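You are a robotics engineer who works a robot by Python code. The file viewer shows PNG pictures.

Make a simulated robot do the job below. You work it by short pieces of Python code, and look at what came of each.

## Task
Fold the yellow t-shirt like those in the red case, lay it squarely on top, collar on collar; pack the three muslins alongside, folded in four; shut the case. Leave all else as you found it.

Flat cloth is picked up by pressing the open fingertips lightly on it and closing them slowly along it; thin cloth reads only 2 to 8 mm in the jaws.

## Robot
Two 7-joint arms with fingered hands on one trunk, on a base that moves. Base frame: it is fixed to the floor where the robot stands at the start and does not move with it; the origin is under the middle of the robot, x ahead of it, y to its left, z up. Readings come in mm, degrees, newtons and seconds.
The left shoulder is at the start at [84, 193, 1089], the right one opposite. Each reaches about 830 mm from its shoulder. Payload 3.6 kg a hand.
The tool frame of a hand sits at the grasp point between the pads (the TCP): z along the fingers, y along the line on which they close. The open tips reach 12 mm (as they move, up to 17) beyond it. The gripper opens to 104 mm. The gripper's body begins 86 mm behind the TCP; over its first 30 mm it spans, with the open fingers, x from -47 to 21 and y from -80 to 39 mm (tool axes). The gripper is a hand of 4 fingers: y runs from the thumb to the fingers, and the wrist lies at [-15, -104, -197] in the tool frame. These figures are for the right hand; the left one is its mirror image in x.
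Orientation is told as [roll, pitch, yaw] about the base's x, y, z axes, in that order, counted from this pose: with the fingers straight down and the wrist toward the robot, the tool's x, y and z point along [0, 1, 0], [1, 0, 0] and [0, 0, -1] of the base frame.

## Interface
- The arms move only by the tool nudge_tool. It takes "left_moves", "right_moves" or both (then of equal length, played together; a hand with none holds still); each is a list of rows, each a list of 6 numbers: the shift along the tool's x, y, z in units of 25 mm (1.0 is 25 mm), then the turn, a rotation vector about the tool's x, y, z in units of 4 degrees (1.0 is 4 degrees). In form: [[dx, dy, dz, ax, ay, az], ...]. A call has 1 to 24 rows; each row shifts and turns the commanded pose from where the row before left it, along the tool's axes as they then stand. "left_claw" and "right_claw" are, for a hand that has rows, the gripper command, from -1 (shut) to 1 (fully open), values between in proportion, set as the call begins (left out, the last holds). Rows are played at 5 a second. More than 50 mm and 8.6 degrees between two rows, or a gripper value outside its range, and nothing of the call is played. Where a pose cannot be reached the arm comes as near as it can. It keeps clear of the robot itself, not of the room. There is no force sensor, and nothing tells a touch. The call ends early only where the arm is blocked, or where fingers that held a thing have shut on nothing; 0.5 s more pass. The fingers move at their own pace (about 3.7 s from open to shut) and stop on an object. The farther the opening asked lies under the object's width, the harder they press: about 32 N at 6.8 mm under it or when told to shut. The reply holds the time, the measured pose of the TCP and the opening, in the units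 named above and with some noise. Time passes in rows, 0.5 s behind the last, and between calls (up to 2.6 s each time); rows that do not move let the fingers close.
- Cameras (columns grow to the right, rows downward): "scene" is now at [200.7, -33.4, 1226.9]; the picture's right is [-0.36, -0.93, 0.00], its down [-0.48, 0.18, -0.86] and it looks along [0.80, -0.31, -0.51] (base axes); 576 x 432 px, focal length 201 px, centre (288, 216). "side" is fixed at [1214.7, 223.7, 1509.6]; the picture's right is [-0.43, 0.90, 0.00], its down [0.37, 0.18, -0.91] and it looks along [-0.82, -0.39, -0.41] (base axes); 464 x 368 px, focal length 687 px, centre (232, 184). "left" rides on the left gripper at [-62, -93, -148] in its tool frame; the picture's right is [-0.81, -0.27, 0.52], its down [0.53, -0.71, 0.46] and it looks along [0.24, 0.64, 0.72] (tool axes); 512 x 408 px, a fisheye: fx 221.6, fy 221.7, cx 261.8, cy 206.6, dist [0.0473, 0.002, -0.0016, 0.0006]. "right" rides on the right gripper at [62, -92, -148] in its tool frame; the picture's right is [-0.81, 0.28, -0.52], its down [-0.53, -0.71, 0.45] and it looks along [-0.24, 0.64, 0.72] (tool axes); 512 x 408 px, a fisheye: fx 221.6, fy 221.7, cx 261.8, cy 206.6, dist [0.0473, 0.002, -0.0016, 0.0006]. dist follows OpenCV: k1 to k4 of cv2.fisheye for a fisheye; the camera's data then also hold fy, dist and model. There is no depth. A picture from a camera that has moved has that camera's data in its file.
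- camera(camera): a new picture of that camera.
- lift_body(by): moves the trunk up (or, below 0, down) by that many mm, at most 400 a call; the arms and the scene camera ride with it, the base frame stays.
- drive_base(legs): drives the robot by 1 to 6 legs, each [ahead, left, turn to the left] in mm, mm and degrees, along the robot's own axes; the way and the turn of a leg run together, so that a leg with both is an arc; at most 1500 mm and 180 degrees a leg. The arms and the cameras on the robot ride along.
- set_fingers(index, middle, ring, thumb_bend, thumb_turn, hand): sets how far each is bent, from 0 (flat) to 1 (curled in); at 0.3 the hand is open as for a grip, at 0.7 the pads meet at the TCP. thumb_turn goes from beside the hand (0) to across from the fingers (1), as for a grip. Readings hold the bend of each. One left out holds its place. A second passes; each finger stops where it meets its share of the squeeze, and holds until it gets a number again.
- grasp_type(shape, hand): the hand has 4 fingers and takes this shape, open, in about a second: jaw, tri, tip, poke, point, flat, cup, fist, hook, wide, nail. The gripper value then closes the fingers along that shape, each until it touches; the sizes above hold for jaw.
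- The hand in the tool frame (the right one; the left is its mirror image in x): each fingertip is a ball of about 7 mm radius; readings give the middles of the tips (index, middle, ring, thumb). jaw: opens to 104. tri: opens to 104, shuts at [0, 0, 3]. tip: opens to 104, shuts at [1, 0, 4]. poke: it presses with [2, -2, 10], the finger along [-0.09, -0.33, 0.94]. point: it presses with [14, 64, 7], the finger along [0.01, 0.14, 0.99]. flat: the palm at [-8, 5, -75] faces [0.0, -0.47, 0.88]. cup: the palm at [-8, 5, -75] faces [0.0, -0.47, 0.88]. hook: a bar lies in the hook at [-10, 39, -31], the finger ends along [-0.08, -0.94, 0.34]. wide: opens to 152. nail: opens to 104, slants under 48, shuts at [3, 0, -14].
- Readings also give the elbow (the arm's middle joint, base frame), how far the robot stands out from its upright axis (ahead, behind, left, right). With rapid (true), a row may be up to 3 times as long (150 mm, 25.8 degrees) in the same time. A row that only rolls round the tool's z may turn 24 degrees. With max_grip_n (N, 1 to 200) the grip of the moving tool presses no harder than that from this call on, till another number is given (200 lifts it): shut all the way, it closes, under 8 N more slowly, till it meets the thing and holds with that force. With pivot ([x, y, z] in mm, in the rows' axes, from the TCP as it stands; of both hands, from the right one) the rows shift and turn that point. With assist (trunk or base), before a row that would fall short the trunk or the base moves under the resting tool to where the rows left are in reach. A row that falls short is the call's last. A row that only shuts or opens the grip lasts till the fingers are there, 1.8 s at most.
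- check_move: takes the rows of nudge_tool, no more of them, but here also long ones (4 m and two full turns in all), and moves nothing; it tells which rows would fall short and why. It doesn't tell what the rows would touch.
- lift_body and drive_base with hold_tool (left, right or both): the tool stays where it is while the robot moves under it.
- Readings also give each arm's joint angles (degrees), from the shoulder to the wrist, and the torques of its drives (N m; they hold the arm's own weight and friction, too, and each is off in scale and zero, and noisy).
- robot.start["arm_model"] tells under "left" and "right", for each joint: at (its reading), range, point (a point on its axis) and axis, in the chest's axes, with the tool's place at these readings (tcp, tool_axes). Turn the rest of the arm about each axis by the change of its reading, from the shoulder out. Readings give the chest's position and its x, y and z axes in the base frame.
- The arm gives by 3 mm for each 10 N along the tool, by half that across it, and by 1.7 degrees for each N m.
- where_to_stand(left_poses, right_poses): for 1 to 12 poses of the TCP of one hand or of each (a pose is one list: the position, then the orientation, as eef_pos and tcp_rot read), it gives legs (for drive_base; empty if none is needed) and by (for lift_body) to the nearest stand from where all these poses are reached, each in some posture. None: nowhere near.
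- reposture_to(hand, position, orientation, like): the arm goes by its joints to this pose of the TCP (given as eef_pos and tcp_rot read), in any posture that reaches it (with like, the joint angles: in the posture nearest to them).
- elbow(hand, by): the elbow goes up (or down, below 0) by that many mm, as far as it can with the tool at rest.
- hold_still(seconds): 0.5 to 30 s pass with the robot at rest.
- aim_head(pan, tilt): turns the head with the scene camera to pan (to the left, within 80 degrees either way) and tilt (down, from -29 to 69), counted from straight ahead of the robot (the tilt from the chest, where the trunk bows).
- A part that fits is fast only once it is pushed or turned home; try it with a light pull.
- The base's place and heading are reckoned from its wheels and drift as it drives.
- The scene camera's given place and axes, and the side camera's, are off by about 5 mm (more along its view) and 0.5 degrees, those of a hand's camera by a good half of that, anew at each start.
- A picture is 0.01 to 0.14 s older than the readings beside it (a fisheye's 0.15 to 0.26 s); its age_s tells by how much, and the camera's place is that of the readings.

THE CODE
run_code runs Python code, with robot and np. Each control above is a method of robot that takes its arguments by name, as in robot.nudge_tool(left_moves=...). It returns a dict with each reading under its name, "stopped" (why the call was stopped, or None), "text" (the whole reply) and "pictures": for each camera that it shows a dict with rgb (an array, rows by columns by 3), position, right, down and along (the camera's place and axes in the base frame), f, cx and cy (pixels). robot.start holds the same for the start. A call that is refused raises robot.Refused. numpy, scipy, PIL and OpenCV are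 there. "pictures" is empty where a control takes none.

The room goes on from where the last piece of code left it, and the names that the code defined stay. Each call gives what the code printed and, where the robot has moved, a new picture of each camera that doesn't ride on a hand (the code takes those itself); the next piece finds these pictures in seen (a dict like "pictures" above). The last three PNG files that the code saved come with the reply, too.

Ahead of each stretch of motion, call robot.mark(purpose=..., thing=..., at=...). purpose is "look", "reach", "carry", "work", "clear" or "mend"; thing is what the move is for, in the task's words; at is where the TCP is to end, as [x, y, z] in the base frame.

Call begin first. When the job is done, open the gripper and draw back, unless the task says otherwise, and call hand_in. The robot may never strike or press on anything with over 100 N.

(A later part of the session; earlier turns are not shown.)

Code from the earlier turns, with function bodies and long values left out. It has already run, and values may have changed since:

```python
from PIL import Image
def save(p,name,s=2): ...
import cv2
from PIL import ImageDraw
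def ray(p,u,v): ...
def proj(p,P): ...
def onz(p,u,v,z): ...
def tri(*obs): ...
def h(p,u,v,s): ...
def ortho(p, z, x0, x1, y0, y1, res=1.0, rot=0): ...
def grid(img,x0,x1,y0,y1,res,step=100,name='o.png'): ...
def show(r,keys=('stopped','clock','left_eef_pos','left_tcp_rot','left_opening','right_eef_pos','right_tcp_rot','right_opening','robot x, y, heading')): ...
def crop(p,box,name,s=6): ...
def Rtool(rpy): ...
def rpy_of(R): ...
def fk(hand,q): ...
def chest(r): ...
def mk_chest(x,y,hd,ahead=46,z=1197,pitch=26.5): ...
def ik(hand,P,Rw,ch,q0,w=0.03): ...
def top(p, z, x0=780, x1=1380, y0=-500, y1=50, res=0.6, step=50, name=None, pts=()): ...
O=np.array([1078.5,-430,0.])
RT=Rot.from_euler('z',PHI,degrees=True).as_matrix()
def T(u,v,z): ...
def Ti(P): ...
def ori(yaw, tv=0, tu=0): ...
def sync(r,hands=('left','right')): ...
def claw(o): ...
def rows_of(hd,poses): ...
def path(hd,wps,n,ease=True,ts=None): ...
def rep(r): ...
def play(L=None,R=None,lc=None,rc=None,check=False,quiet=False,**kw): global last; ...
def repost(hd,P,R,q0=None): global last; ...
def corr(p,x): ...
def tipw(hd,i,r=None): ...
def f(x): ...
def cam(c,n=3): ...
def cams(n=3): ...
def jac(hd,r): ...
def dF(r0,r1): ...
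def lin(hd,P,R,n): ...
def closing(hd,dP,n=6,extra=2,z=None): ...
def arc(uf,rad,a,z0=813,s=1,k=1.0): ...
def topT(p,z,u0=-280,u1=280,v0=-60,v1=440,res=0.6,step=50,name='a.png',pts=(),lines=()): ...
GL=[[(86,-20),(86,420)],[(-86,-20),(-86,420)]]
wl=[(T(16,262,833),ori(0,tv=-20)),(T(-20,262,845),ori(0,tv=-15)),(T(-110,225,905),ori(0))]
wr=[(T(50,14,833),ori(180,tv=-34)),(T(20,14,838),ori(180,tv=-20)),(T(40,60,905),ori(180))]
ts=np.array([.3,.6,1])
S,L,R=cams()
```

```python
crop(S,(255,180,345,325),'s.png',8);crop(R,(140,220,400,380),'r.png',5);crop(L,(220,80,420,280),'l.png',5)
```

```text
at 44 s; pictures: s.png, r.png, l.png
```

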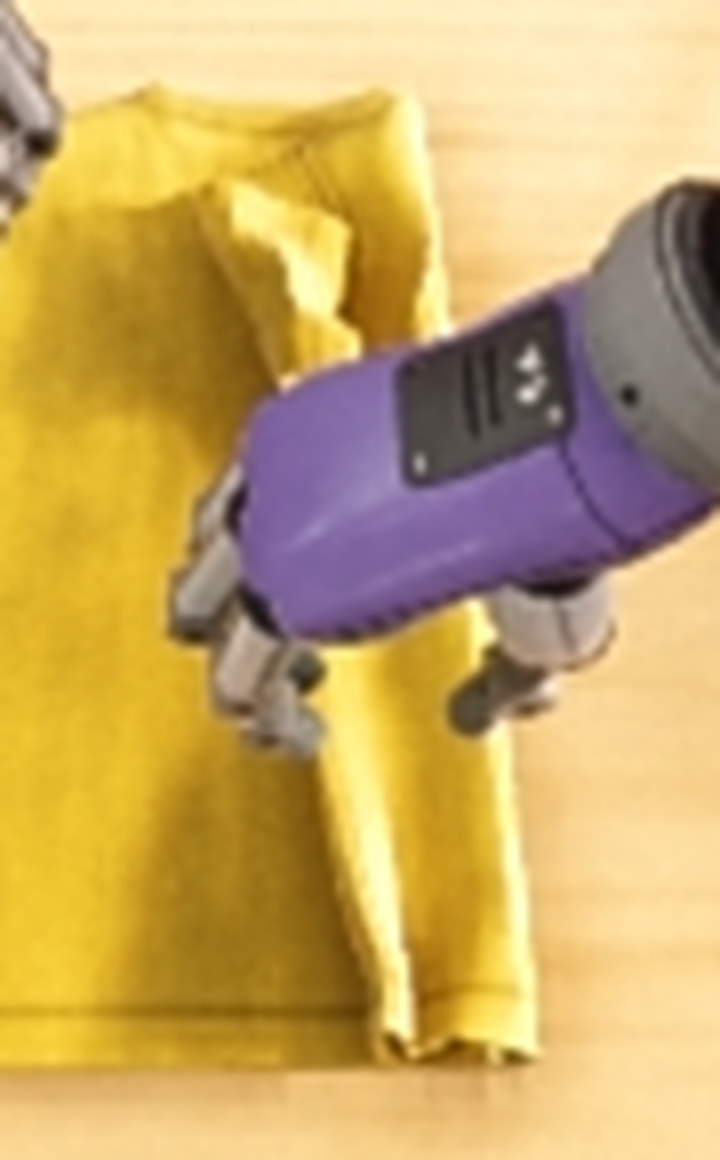

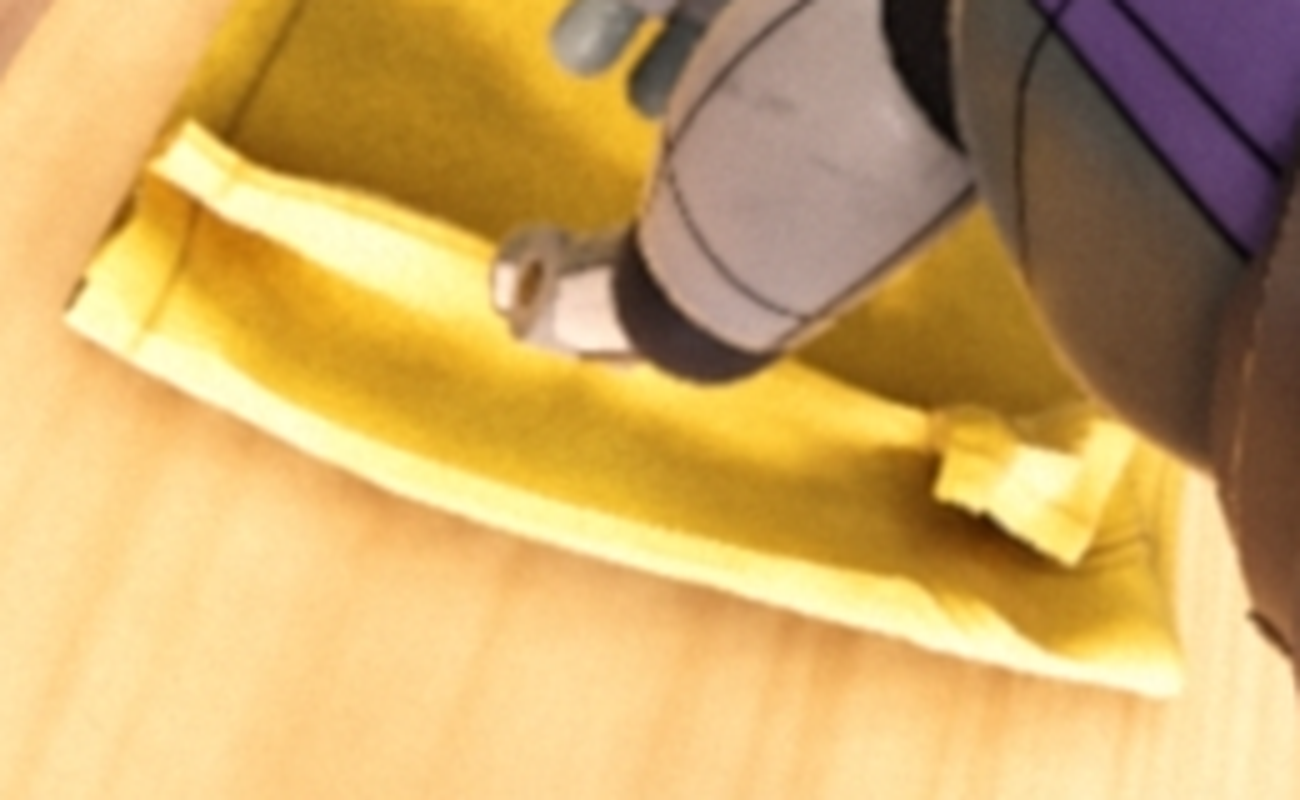

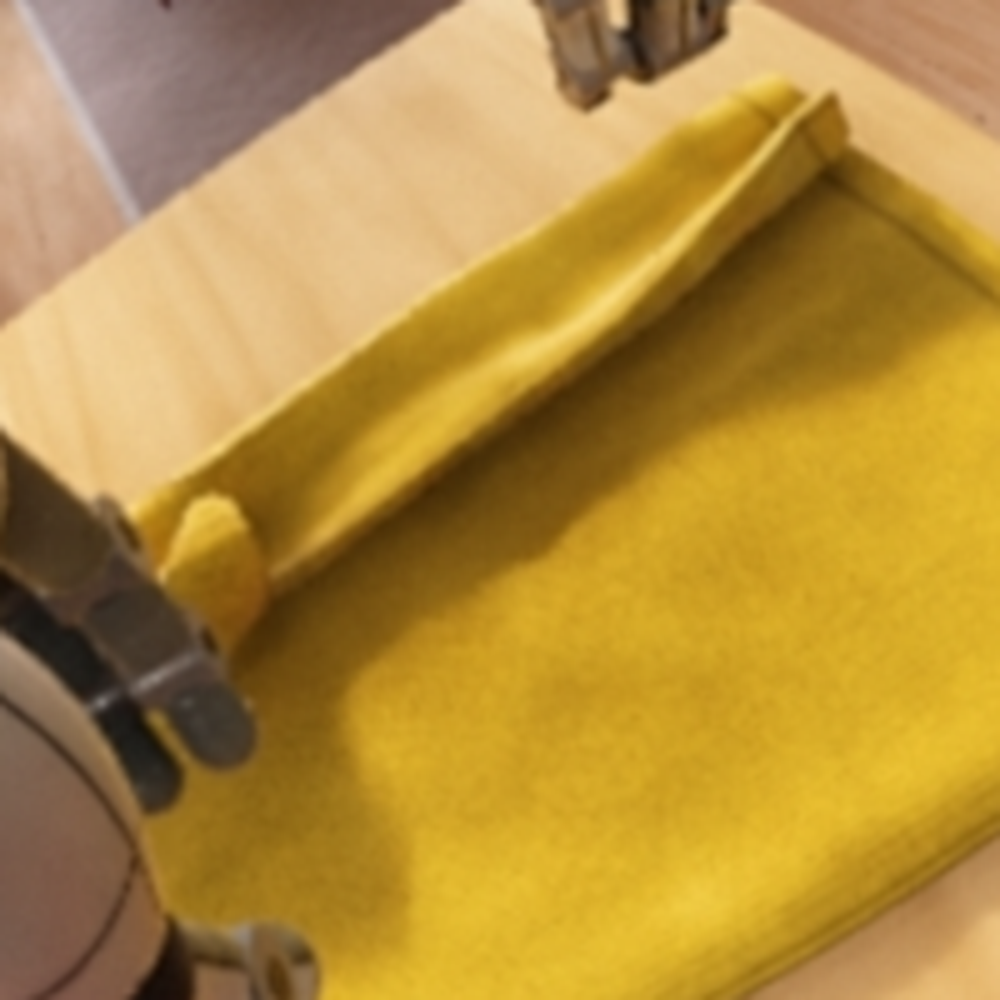

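```python
def hc(p,u,v,s,o): return (p,(u+.5)/s-.5+o[0],(v+.5)/s-.5+o[1])
def triT(*o):
    X,e=tri(*o); return Ti(X),e
oS=(255,180);oR=(140,220);oL=(220,80)
print('cuff top',triT(hc(S,350,228,8,oS),hc(R,1077,563,5,oR)))
print('cuff bot',triT(hc(S,357,335,8,oS),hc(R,936,495,5,oR)))
print('cuff bot L',triT(hc(L,212,495,5,oL),hc(R,936,495,5,oR)))
print('crease top',triT(hc(S,230,182,8,oS),hc(R,1128,428,5,oR)))
print('hem tip',triT(hc(L,835,92,5,oL),hc(R,190,122,5,oR),hc(S,385,1035,8,oS)))
print('hem fold',triT(hc(R,66,318,5,oR),hc(S,540,1055,8,oS)))
print('shoulder fold',triT(hc(R,1178,692,5,oR),hc(S,412,97,8,oS)))
```

```text
cuff top (array([ 41.9, 290.6, 826.6]), [0.6, 1.1])
cuff bot (array([ 39.7, 232.1, 826.5]), [1.7, 3.4])
cuff bot L (array([ 40.2, 222.3, 829.7]), [0.2, 0.2])
crease top (array([ -5.6, 305. , 834.6]), [0.1, 0.2])
hem tip (array([ 39.8,  -0.9, 829.2]), [2.3, 3.0, 0.7])
hem fold (array([ 86.2,  -1. , 807.9]), [0.6, 0.4])
shoulder fold (array([ 71. , 370.6, 816.8]), [0.9, 0.5])
at 44 s; pictures: none, as the robot has not moved
```

```python
robot.mark(purpose='mend',thing='yellow t-shirt, curled right flap and cuff',at=T(36,256,832).tolist())
wl=[(T(-115,130,900),ori(0)),(T(-60,25,880),ori(0)),(T(40,16,850),ori(0)),(T(42,16,825),ori(0))]
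wr=[(T(65,150,915),ori(180,tv=8)),(T(55,245,895),ori(180,tv=20)),(T(40,256,858),ori(180,tv=30)),(T(38,256,832),ori(180,tv=30))]
ts=np.array([.27,.55,.83,1])
Lp=path('left',wl,17,ts=ts);Rp=path('right',wr,17,ts=ts)
play(L=Lp,R=Rp,check=True)
r=play(L=Lp,R=Rp)
S,L,R=cams(); save(L,'l.png');save(R,'r.png');crop(S,(220,160,400,340),'s.png',5)
```

```text
every row is in reach
left fingertips at the last pose, as now bent (base frame): [[1143.0, -422.0, 821.0], [1144.0, -405.0, 821.0], [1145.0, -388.0, 824.0], [1098.0, -414.0, 822.0]]
right fingertips at the last pose, as now bent (base frame): [[1103.0, -181.0, 840.0], [1103.0, -164.0, 840.0], [1105.0, -147.0, 843.0], [1143.0, -176.0, 818.0]]
t=48.4 stopped=None
 left uvz=[ 42.4  16.1 824.9] err=[ 0.4  0.1 -0.1] ang=0.2 open=31.0 q=[79.3, 37.3, -88.0, 129.0, 53.7, -55.4, 0.6] el=[-350.    9. 1028.]
   tips=[[-5.8, 22.2, 4.0], [11.5, 21.6, 3.6], [27.6, 23.4, 1.6], [-0.1, -23.1, 3.3]] tq=[8.78, -0.18, 5.32, 3.62, -0.23, 0.82, 0.23]
 right uvz=[ 37.7 256.1 832. ] err=[-0.3  0.1  0. ] ang=0.1 open=31.7 q=[70.8, 29.7, -52.6, 67.7, 118.0, -63.1, -84.9] el=[335.   7. 998.]
   tips=[[6.5, 21.6, 3.7], [-11.0, 22.1, 4.1], [-27.5, 23.1, 1.1], [-0.1, -22.8, 2.9]] tq=[13.89, 1.09, 6.18, 5.19, 1.23, 0.19, -0.02] 
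 chest [1079.8, -650.8, 1196.8] [1075.7, -698.6, 88.1]
at 48 s; pictures: scene, side, l.png, r.png, s.png
```

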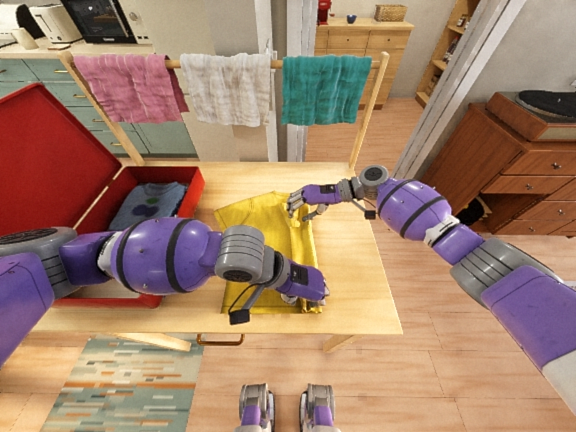

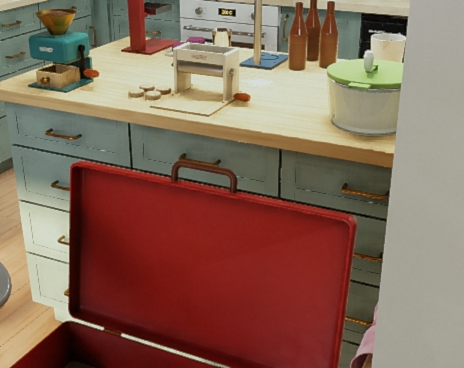

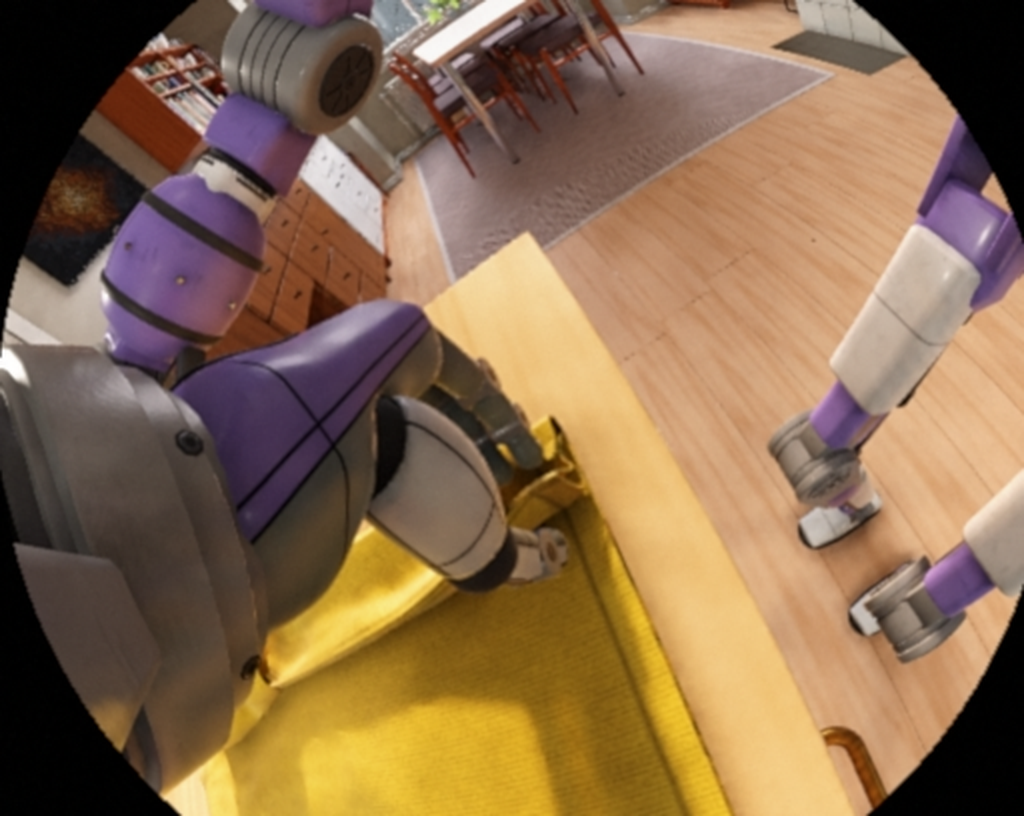

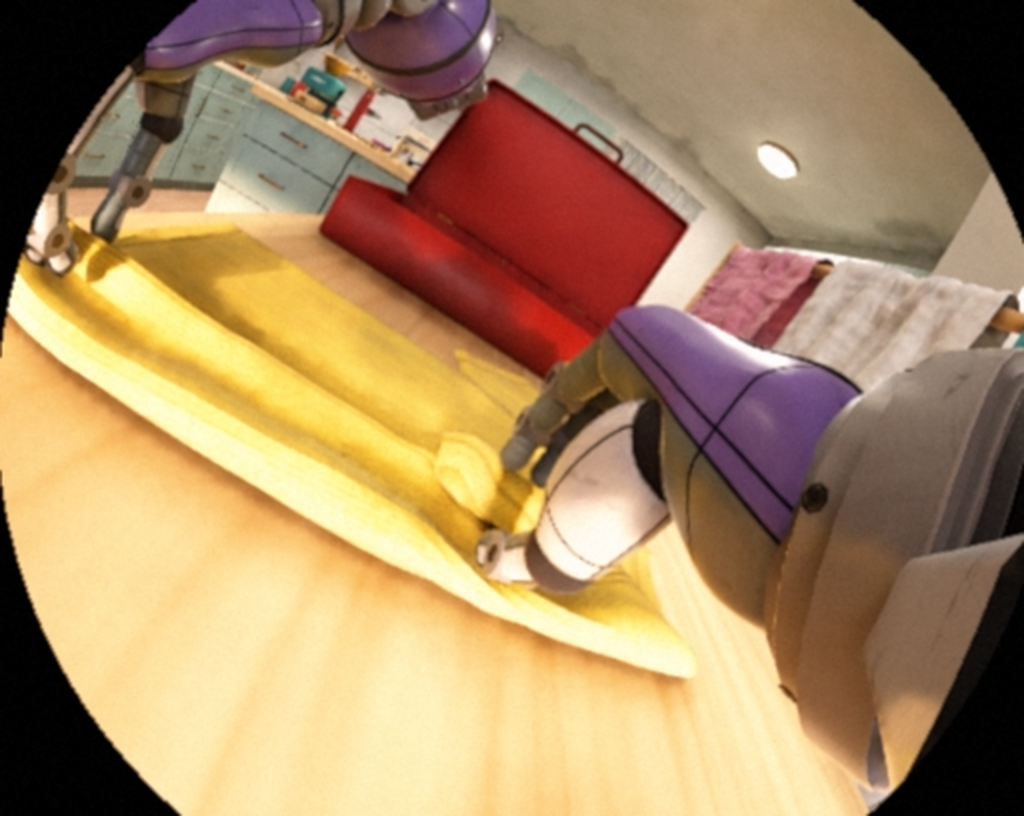

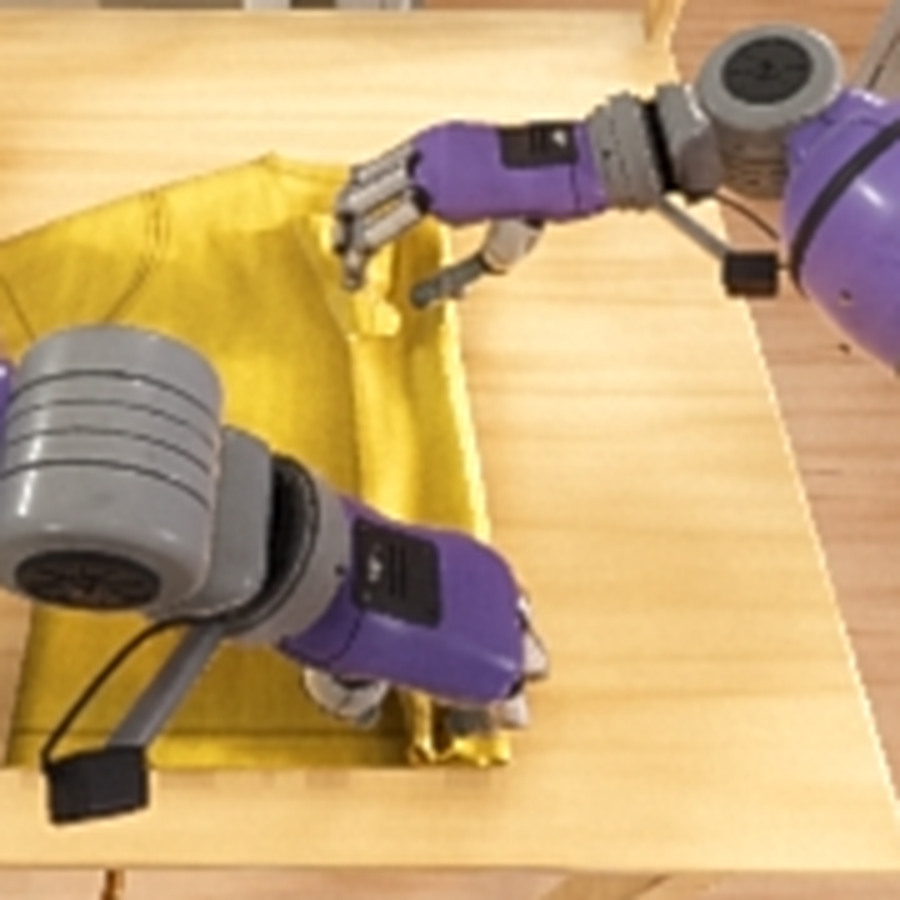

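```python
Lp=path('left',[(T(14,16,823),ori(0)),(T(10,16,816),ori(0))],8,ts=np.array([.7,1]),ease=False)
Rp=path('right',[(T(28,256,830),ori(180,tv=30))],6,ease=False); Rp+=Rp[-1:]*2
r=play(L=Lp,R=Rp,rc=0)
S,L,R=cams(); save(L,'l.png');save(R,'r.png');crop(S,(220,160,400,340),'s.png',5)
```

```text
t=50.5 stopped=None
 left uvz=[ 10.5  16.1 816.1] err=[0.5 0.1 0.1] ang=0.1 open=31.0 q=[78.3, 43.8, -88.5, 130.4, 55.5, -51.9, -4.3] el=[-379.  -10. 1037.]
   tips=[[-5.8, 22.2, 4.0], [11.5, 21.6, 3.6], [27.6, 23.4, 1.6], [-0.1, -23.1, 3.3]] tq=[8.23, 0.86, 4.93, 3.8, -0.15, 0.54, 0.23]
 right uvz=[ 27.9 256.2 830.8] err=[-0.1  0.2  0.8] ang=0.1 open=0.0 q=[70.9, 28.7, -52.9, 67.7, 117.2, -62.2, -84.2] el=[330.   9. 997.]
   tips=[[5.6, 2.1, 3.3], [-10.2, 0.3, 4.9], [-27.9, -1.4, 1.1], [-0.6, -7.3, 3.2]] tq=[13.7, 0.77, 6.02, 4.91, 1.28, 0.2, -0.07] 
 chest [1079.9, -650.9, 1196.9] [1075.7, -698.6, 88.1]
at 50 s; pictures: scene, side, l.png, r.png, s.png
```

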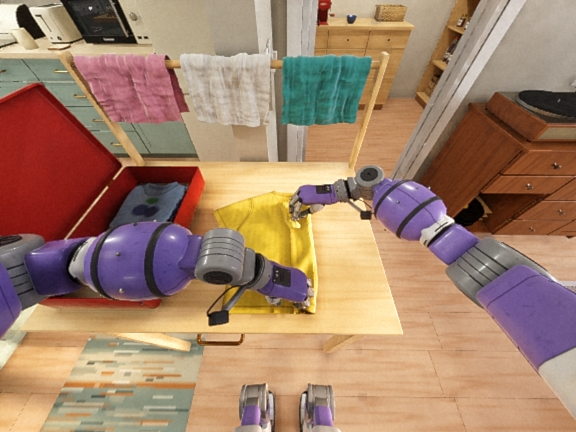

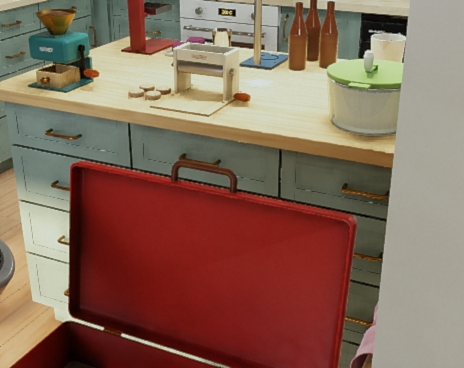

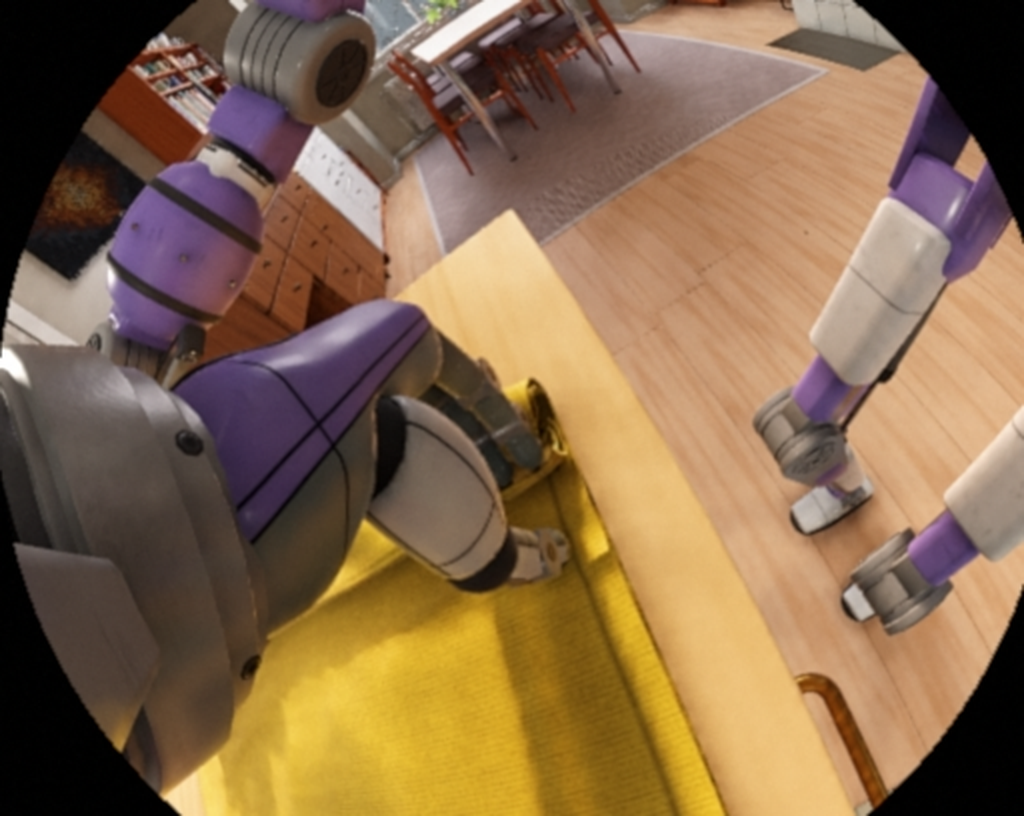

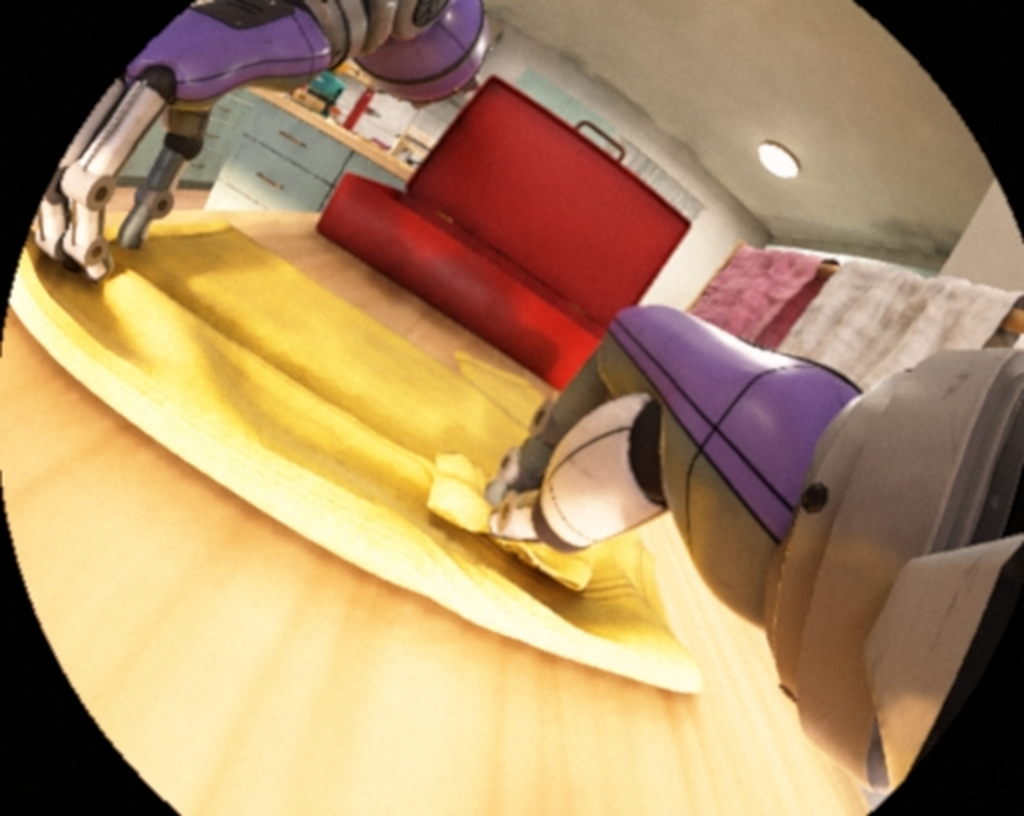

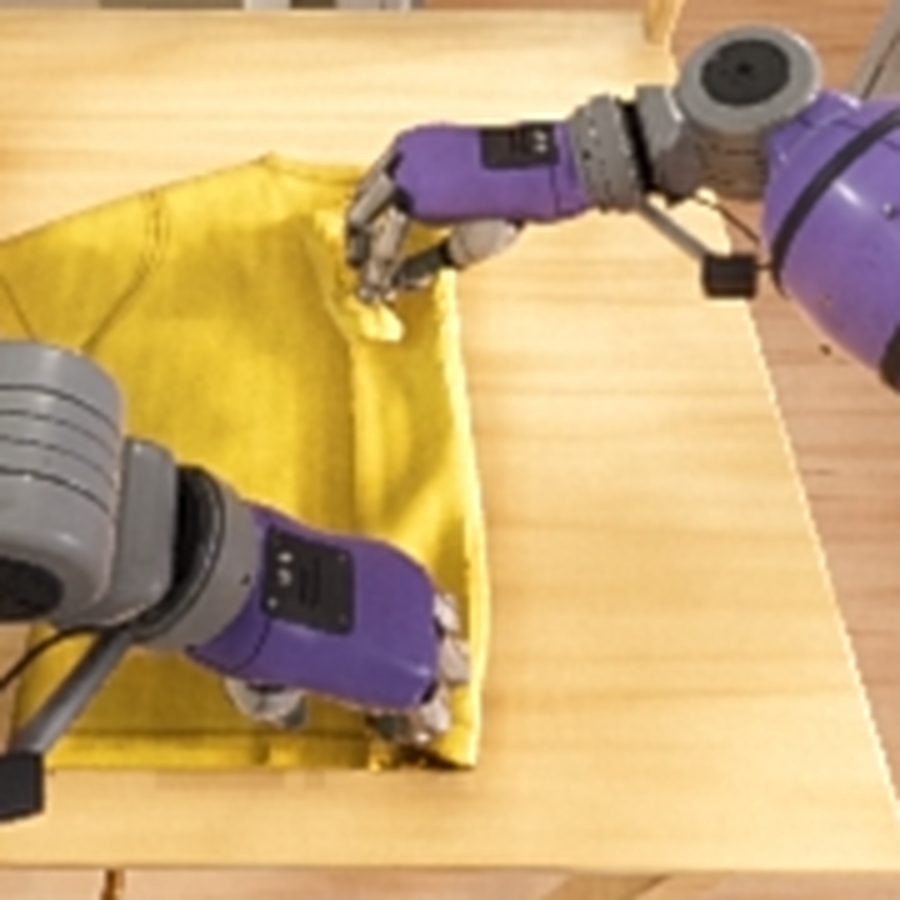

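```python
Lp=path('left',[(T(14,16,823),ori(0,tv=14)),(T(46,16,824),ori(0,tv=14))],8,ts=np.array([.3,1]),ease=False)
Rp=path('right',[(T(32,256,860),ori(180,tv=25)),(T(60,256,895),ori(180,tv=20))],8)
r=play(L=Lp,R=Rp)
S,L,R=cams(); save(L,'l.png');save(R,'r.png');crop(S,(220,160,400,340),'s.png',5)
```

```text
t=52.6 stopped=None
 left uvz=[ 46.8  16.  824.4] err=[0.8 0.  0.4] ang=0.2 open=30.7 q=[84.6, 26.3, -90.3, 125.2, 55.2, -71.5, 8.3] el=[-297.   46. 1034.]
   tips=[[-5.8, 22.2, 4.0], [11.5, 21.6, 3.6], [27.6, 23.4, 1.6], [-0.1, -23.1, 3.3]] tq=[10.1, -0.53, 5.52, 3.78, -0.27, 0.55, 0.23]
 right uvz=[ 60.2 256.4 895.3] err=[0.2 0.4 0.3] ang=0.3 open=0.0 q=[79.9, 37.0, -57.4, 80.5, 111.4, -63.3, -67.1] el=[ 369.   18. 1044.]
   tips=[[6.9, 4.0, 3.9], [-12.4, 2.9, 4.2], [-28.7, 2.8, 0.1], [-1.5, -3.9, 2.0]] tq=[14.3, 0.85, 7.31, 3.52, 1.2, 0.38, -0.09] 
 chest [1079.9, -650.9, 1197.0] [1075.7, -698.6, 88.1]
at 53 s; pictures: scene, side, l.png, r.png, s.png
```

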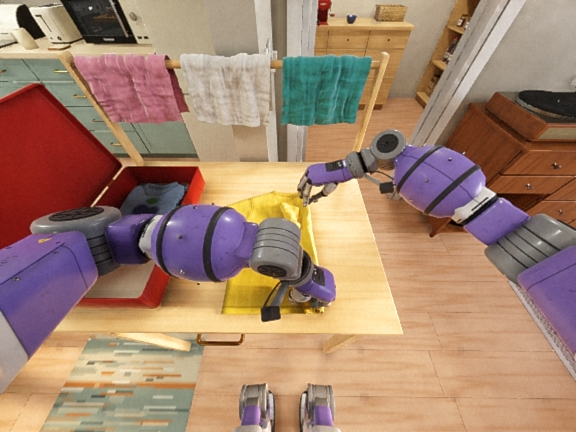

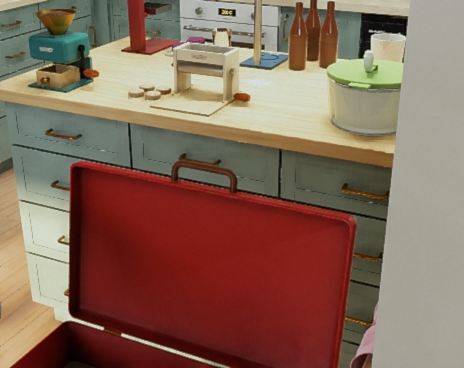

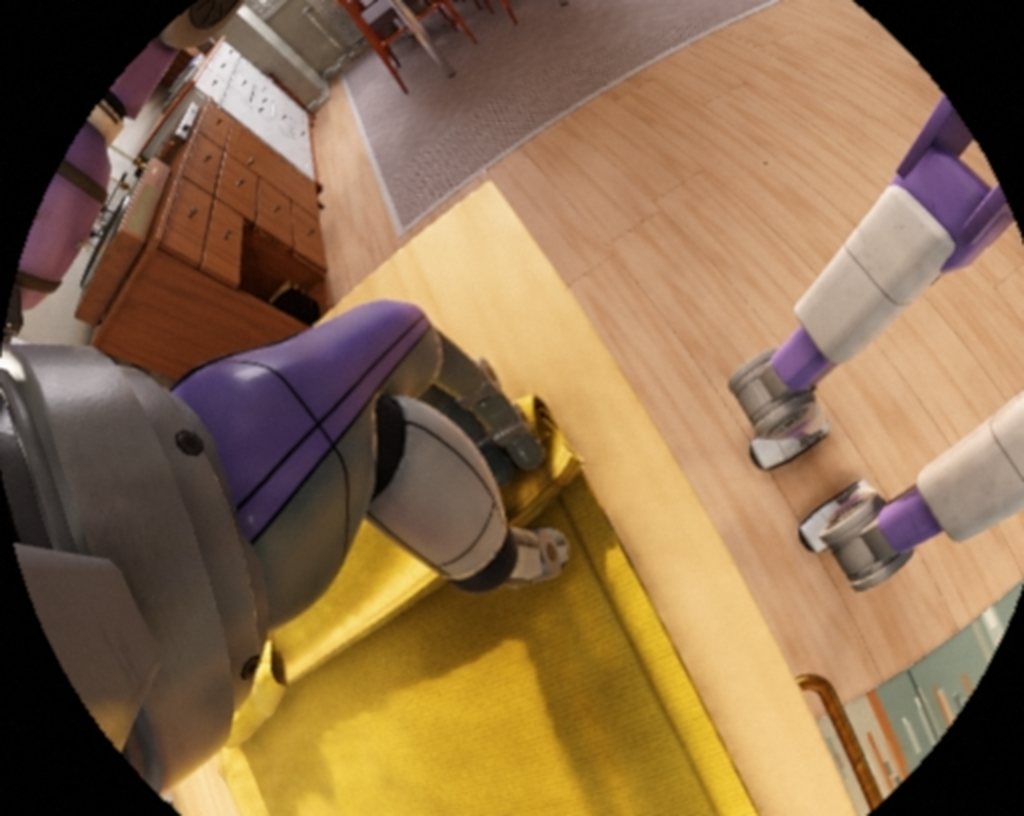

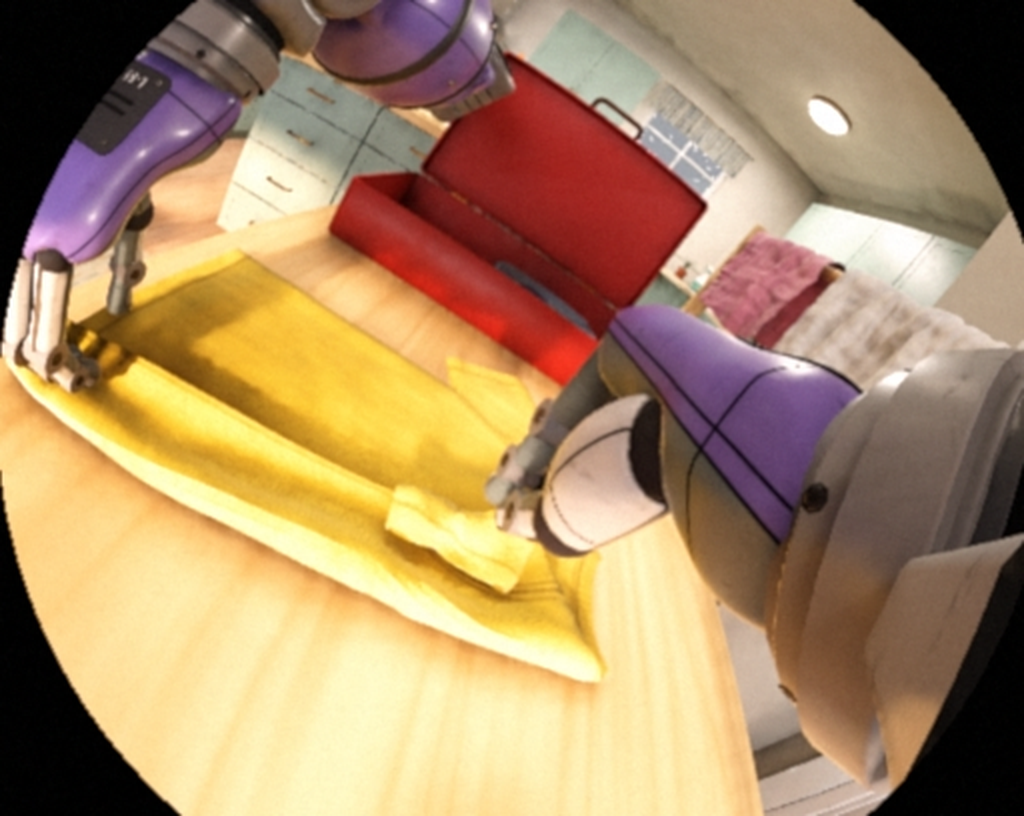

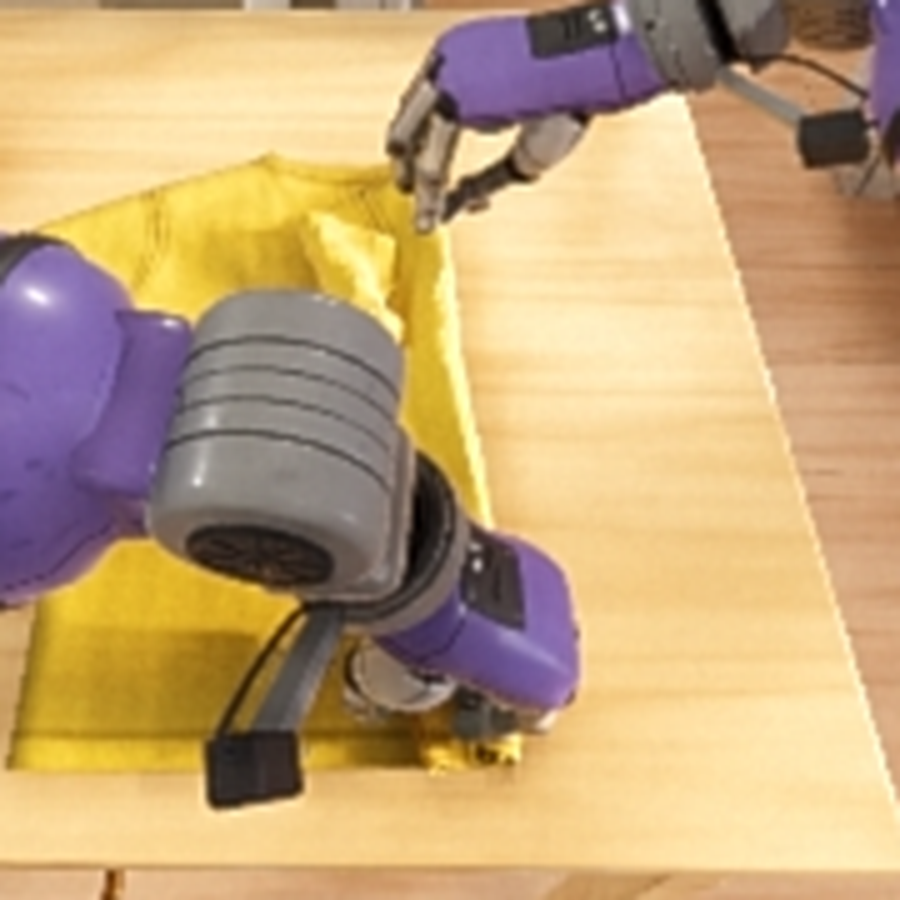

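```python
Lp=path('left',[(T(40,16,860),ori(0,tv=8)),(T(-115,14,880),ori(0))],10)
Rp=path('right',[(T(44,265,860),ori(180,tv=4)),(T(41,265,822),ori(180))],10)
r=play(L=Lp,R=Rp,rc=14)
S,L,R=cams(); save(R,'r.png');topT(S,808,name='a.png',lines=GL)
```

```text
t=55.1 stopped=None
 left uvz=[-114.8   14.7  880.3] err=[0.2 0.7 0.3] ang=0.4 open=30.7 q=[81.8, 72.8, -80.4, 140.3, 82.3, -48.9, -29.0] el=[-474. -102. 1125.]
   tips=[[-5.8, 22.2, 4.0], [11.5, 21.6, 3.6], [27.6, 23.4, 1.6], [-0.1, -23.1, 3.3]] tq=[6.07, 3.4, 5.0, 2.46, 0.0, 0.71, 0.28]
 right uvz=[ 41.1 265.3 822.5] err=[0.1 0.3 0.5] ang=0.2 open=15.5 q=[86.1, 27.7, -71.1, 74.0, 93.3, -62.3, -55.7] el=[ 321.   51. 1052.]
   tips=[[5.9, 14.1, 4.2], [-11.3, 13.7, 4.1], [-27.7, 13.2, -0.2], [0.4, -15.8, 3.1]] tq=[14.84, -0.73, 7.21, 3.11, 0.62, 0.34, -0.1] 
 chest [1079.8, -651.3, 1198.0] [1075.7, -698.6, 88.1]
at 55 s; pictures: scene, side, r.png, a.png
```

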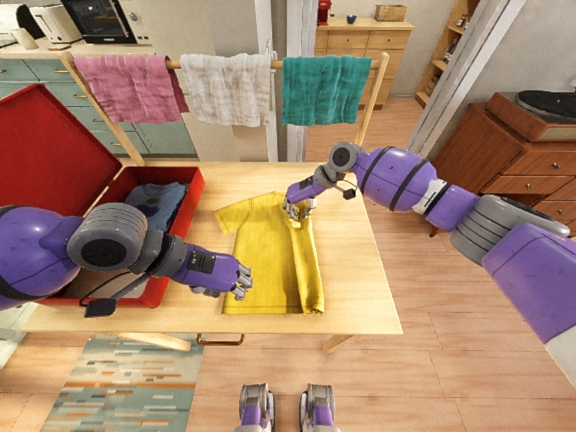

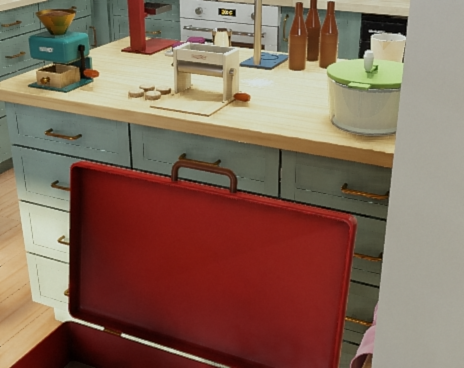

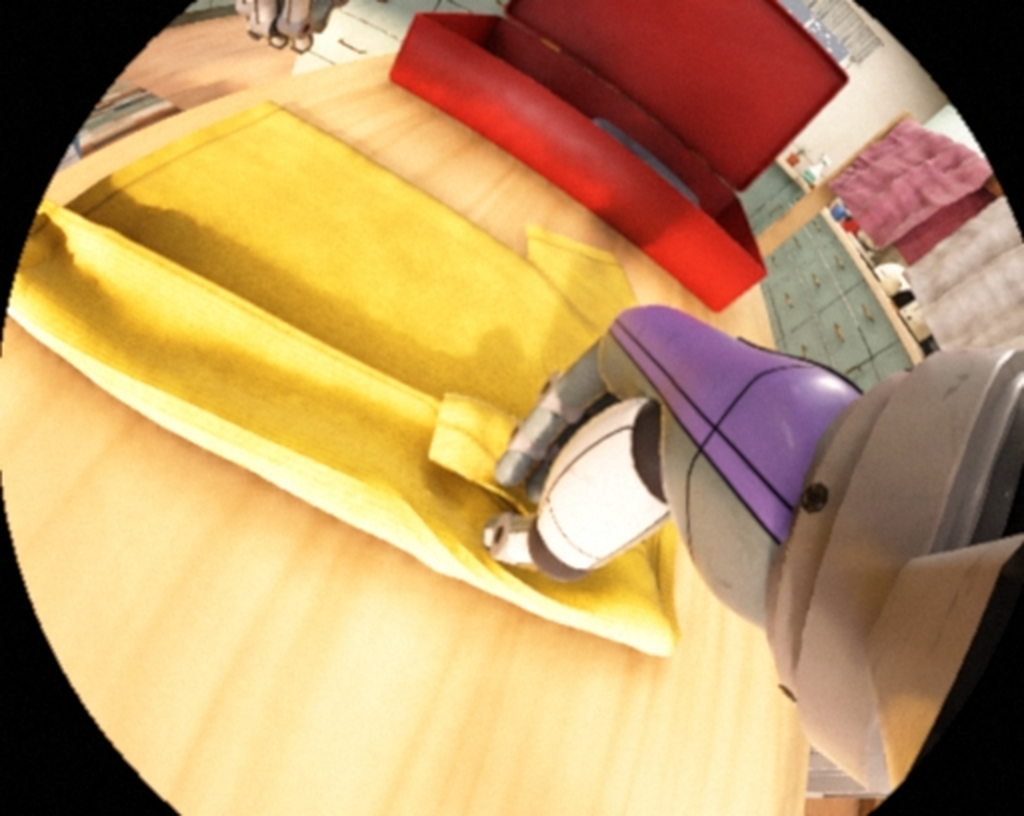

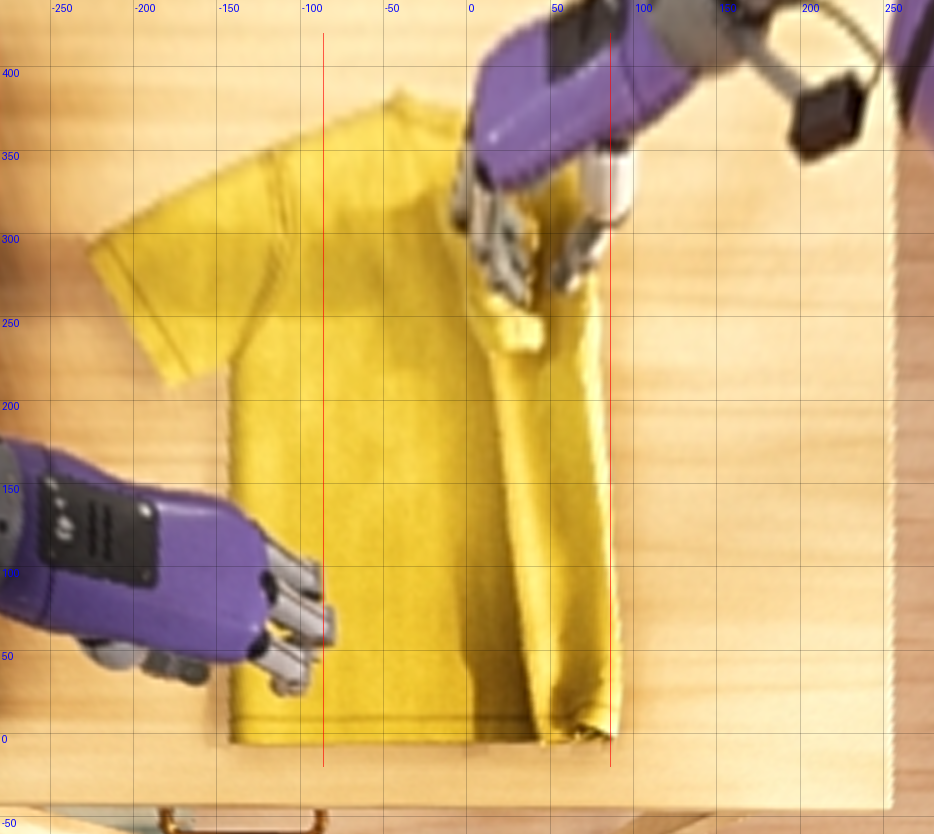

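```python
Rp=path('right',[(T(39,265,819.5),ori(180)),(T(24,265,818.5),ori(180))],16,ts=np.array([.07,1]),ease=False)
r=play(R=Rp,rc=104)
S,L,R=cams(); save(R,'r.png');topT(S,808,name='a.png',lines=GL)
```

```text
t=58.3 stopped=None
 left uvz=[-114.4   14.7  879.9] err=[ 0.6  0.7 -0.1] ang=0.2 open=30.7 q=[81.8, 72.6, -80.4, 140.3, 82.1, -49.0, -28.7] el=[-474. -101. 1125.]
   tips=[[-5.8, 22.2, 4.0], [11.5, 21.6, 3.6], [27.6, 23.4, 1.6], [-0.1, -23.1, 3.3]] tq=[6.36, 3.94, 5.08, 2.97, 0.05, 0.59, 0.3]
 right uvz=[ 24.3 265.4 819. ] err=[0.3 0.4 0.5] ang=0.4 open=96.4 q=[86.0, 25.4, -71.3, 72.9, 92.2, -61.6, -54.7] el=[ 310.   54. 1048.]
   tips=[[6.7, 58.1, 3.4], [-11.2, 59.4, 3.5], [-27.9, 59.0, -0.2], [-0.3, -60.4, 1.1]] tq=[15.16, -1.23, 6.58, 3.7, 0.6, 0.42, -0.02] 
 chest [1079.9, -651.2, 1197.9] [1075.7, -698.6, 88.1]
at 59 s; pictures: scene, side, r.png, a.png
```

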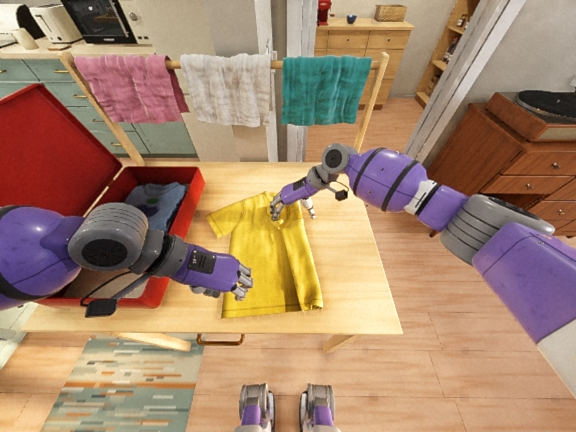

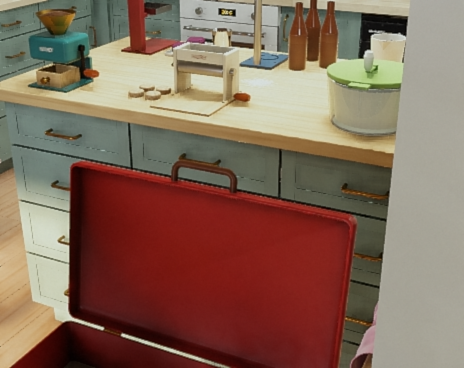

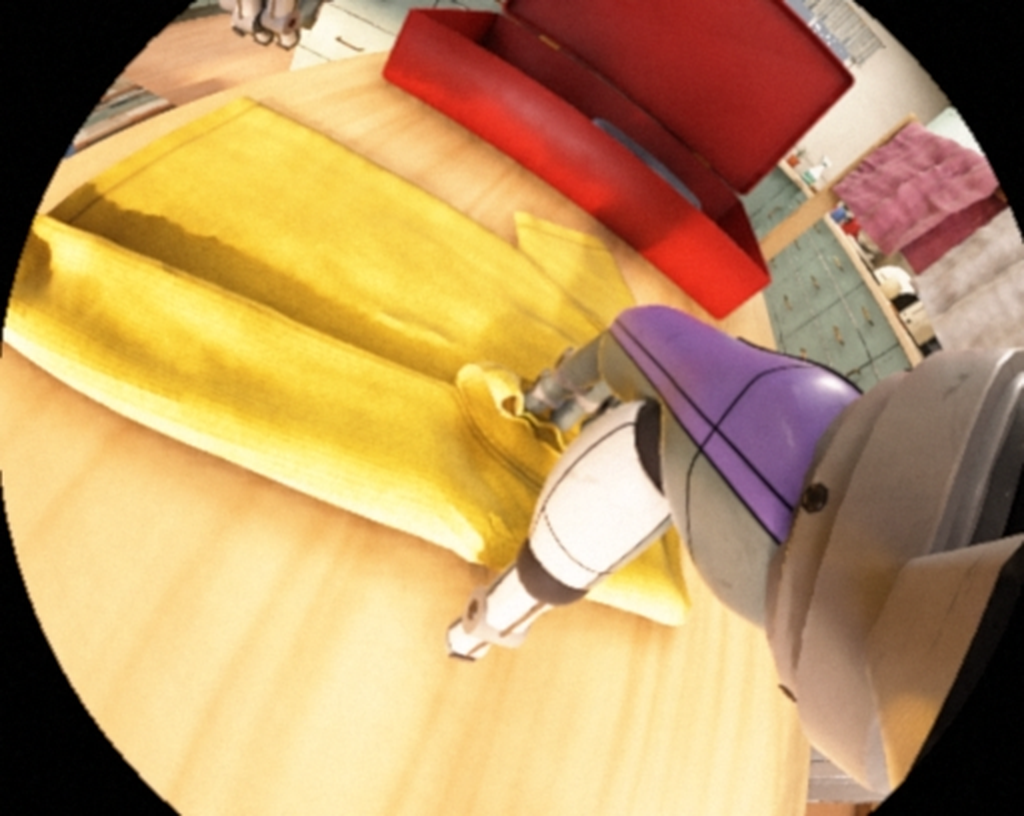

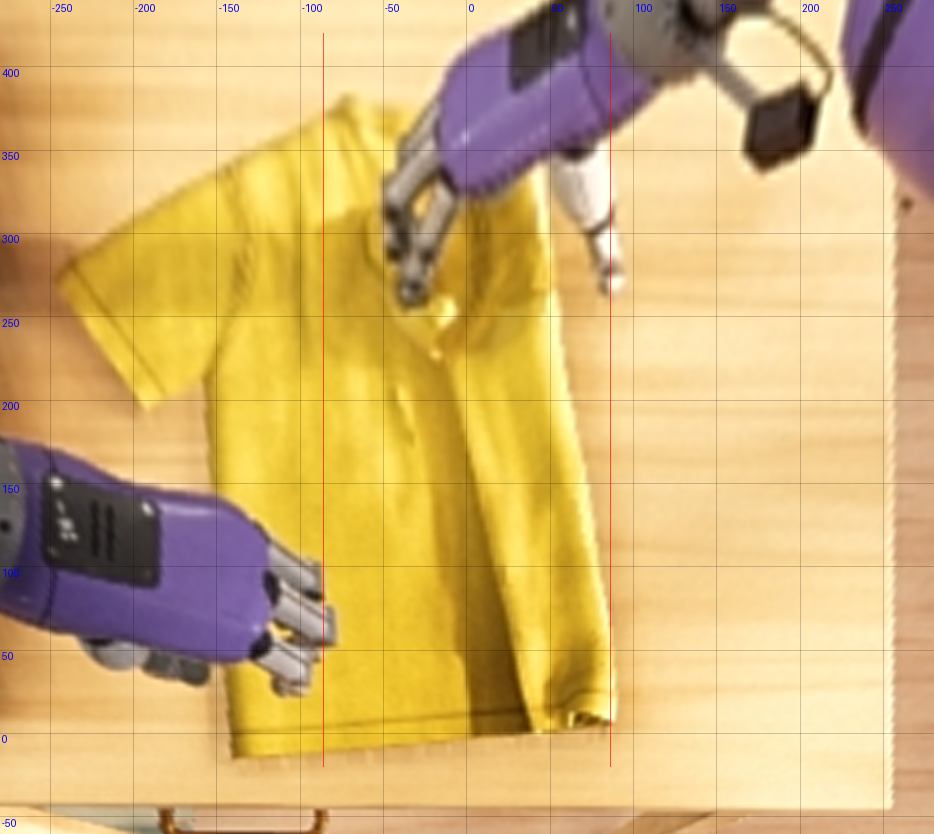

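```python
Rp=path('right',[(T(20,265,842),ori(180,tv=2)),(T(-6,262,842),ori(180,tv=4))],14,ts=np.array([.2,1]),ease=False)
r=play(R=Rp,rc=16)
S,L,R=cams(); save(R,'r.png');topT(S,812,name='a.png',lines=GL);crop(R,(190,160,370,320),'c.png',5)
```

```text
t=63.7 stopped=None
 left uvz=[-114.5   14.8  879.9] err=[ 0.5  0.8 -0.1] ang=0.3 open=30.7 q=[81.8, 72.6, -80.4, 140.3, 82.1, -49.0, -28.7] el=[-474. -101. 1125.]
   tips=[[-5.8, 22.2, 4.0], [11.5, 21.6, 3.6], [27.6, 23.4, 1.6], [-0.1, -23.1, 3.3]] tq=[6.48, 3.78, 5.02, 2.89, 0.09, 0.67, 0.23]
 right uvz=[ -5.5 262.7 842.1] err=[0.5 0.7 0.1] ang=0.3 open=16.8 q=[86.3, 23.5, -69.4, 74.3, 92.8, -61.5, -52.2] el=[ 300.   59. 1049.]
   tips=[[6.3, 15.6, 4.4], [-10.3, 15.0, 4.3], [-28.2, 15.7, -0.1], [-0.1, -15.9, 3.7]] tq=[15.46, -1.37, 7.02, 4.14, 0.67, 0.55, -0.02] 
 chest [1079.8, -651.1, 1197.9] [1075.7, -698.6, 88.1]
at 64 s; pictures: scene, side, r.png, a.png, c.png
```

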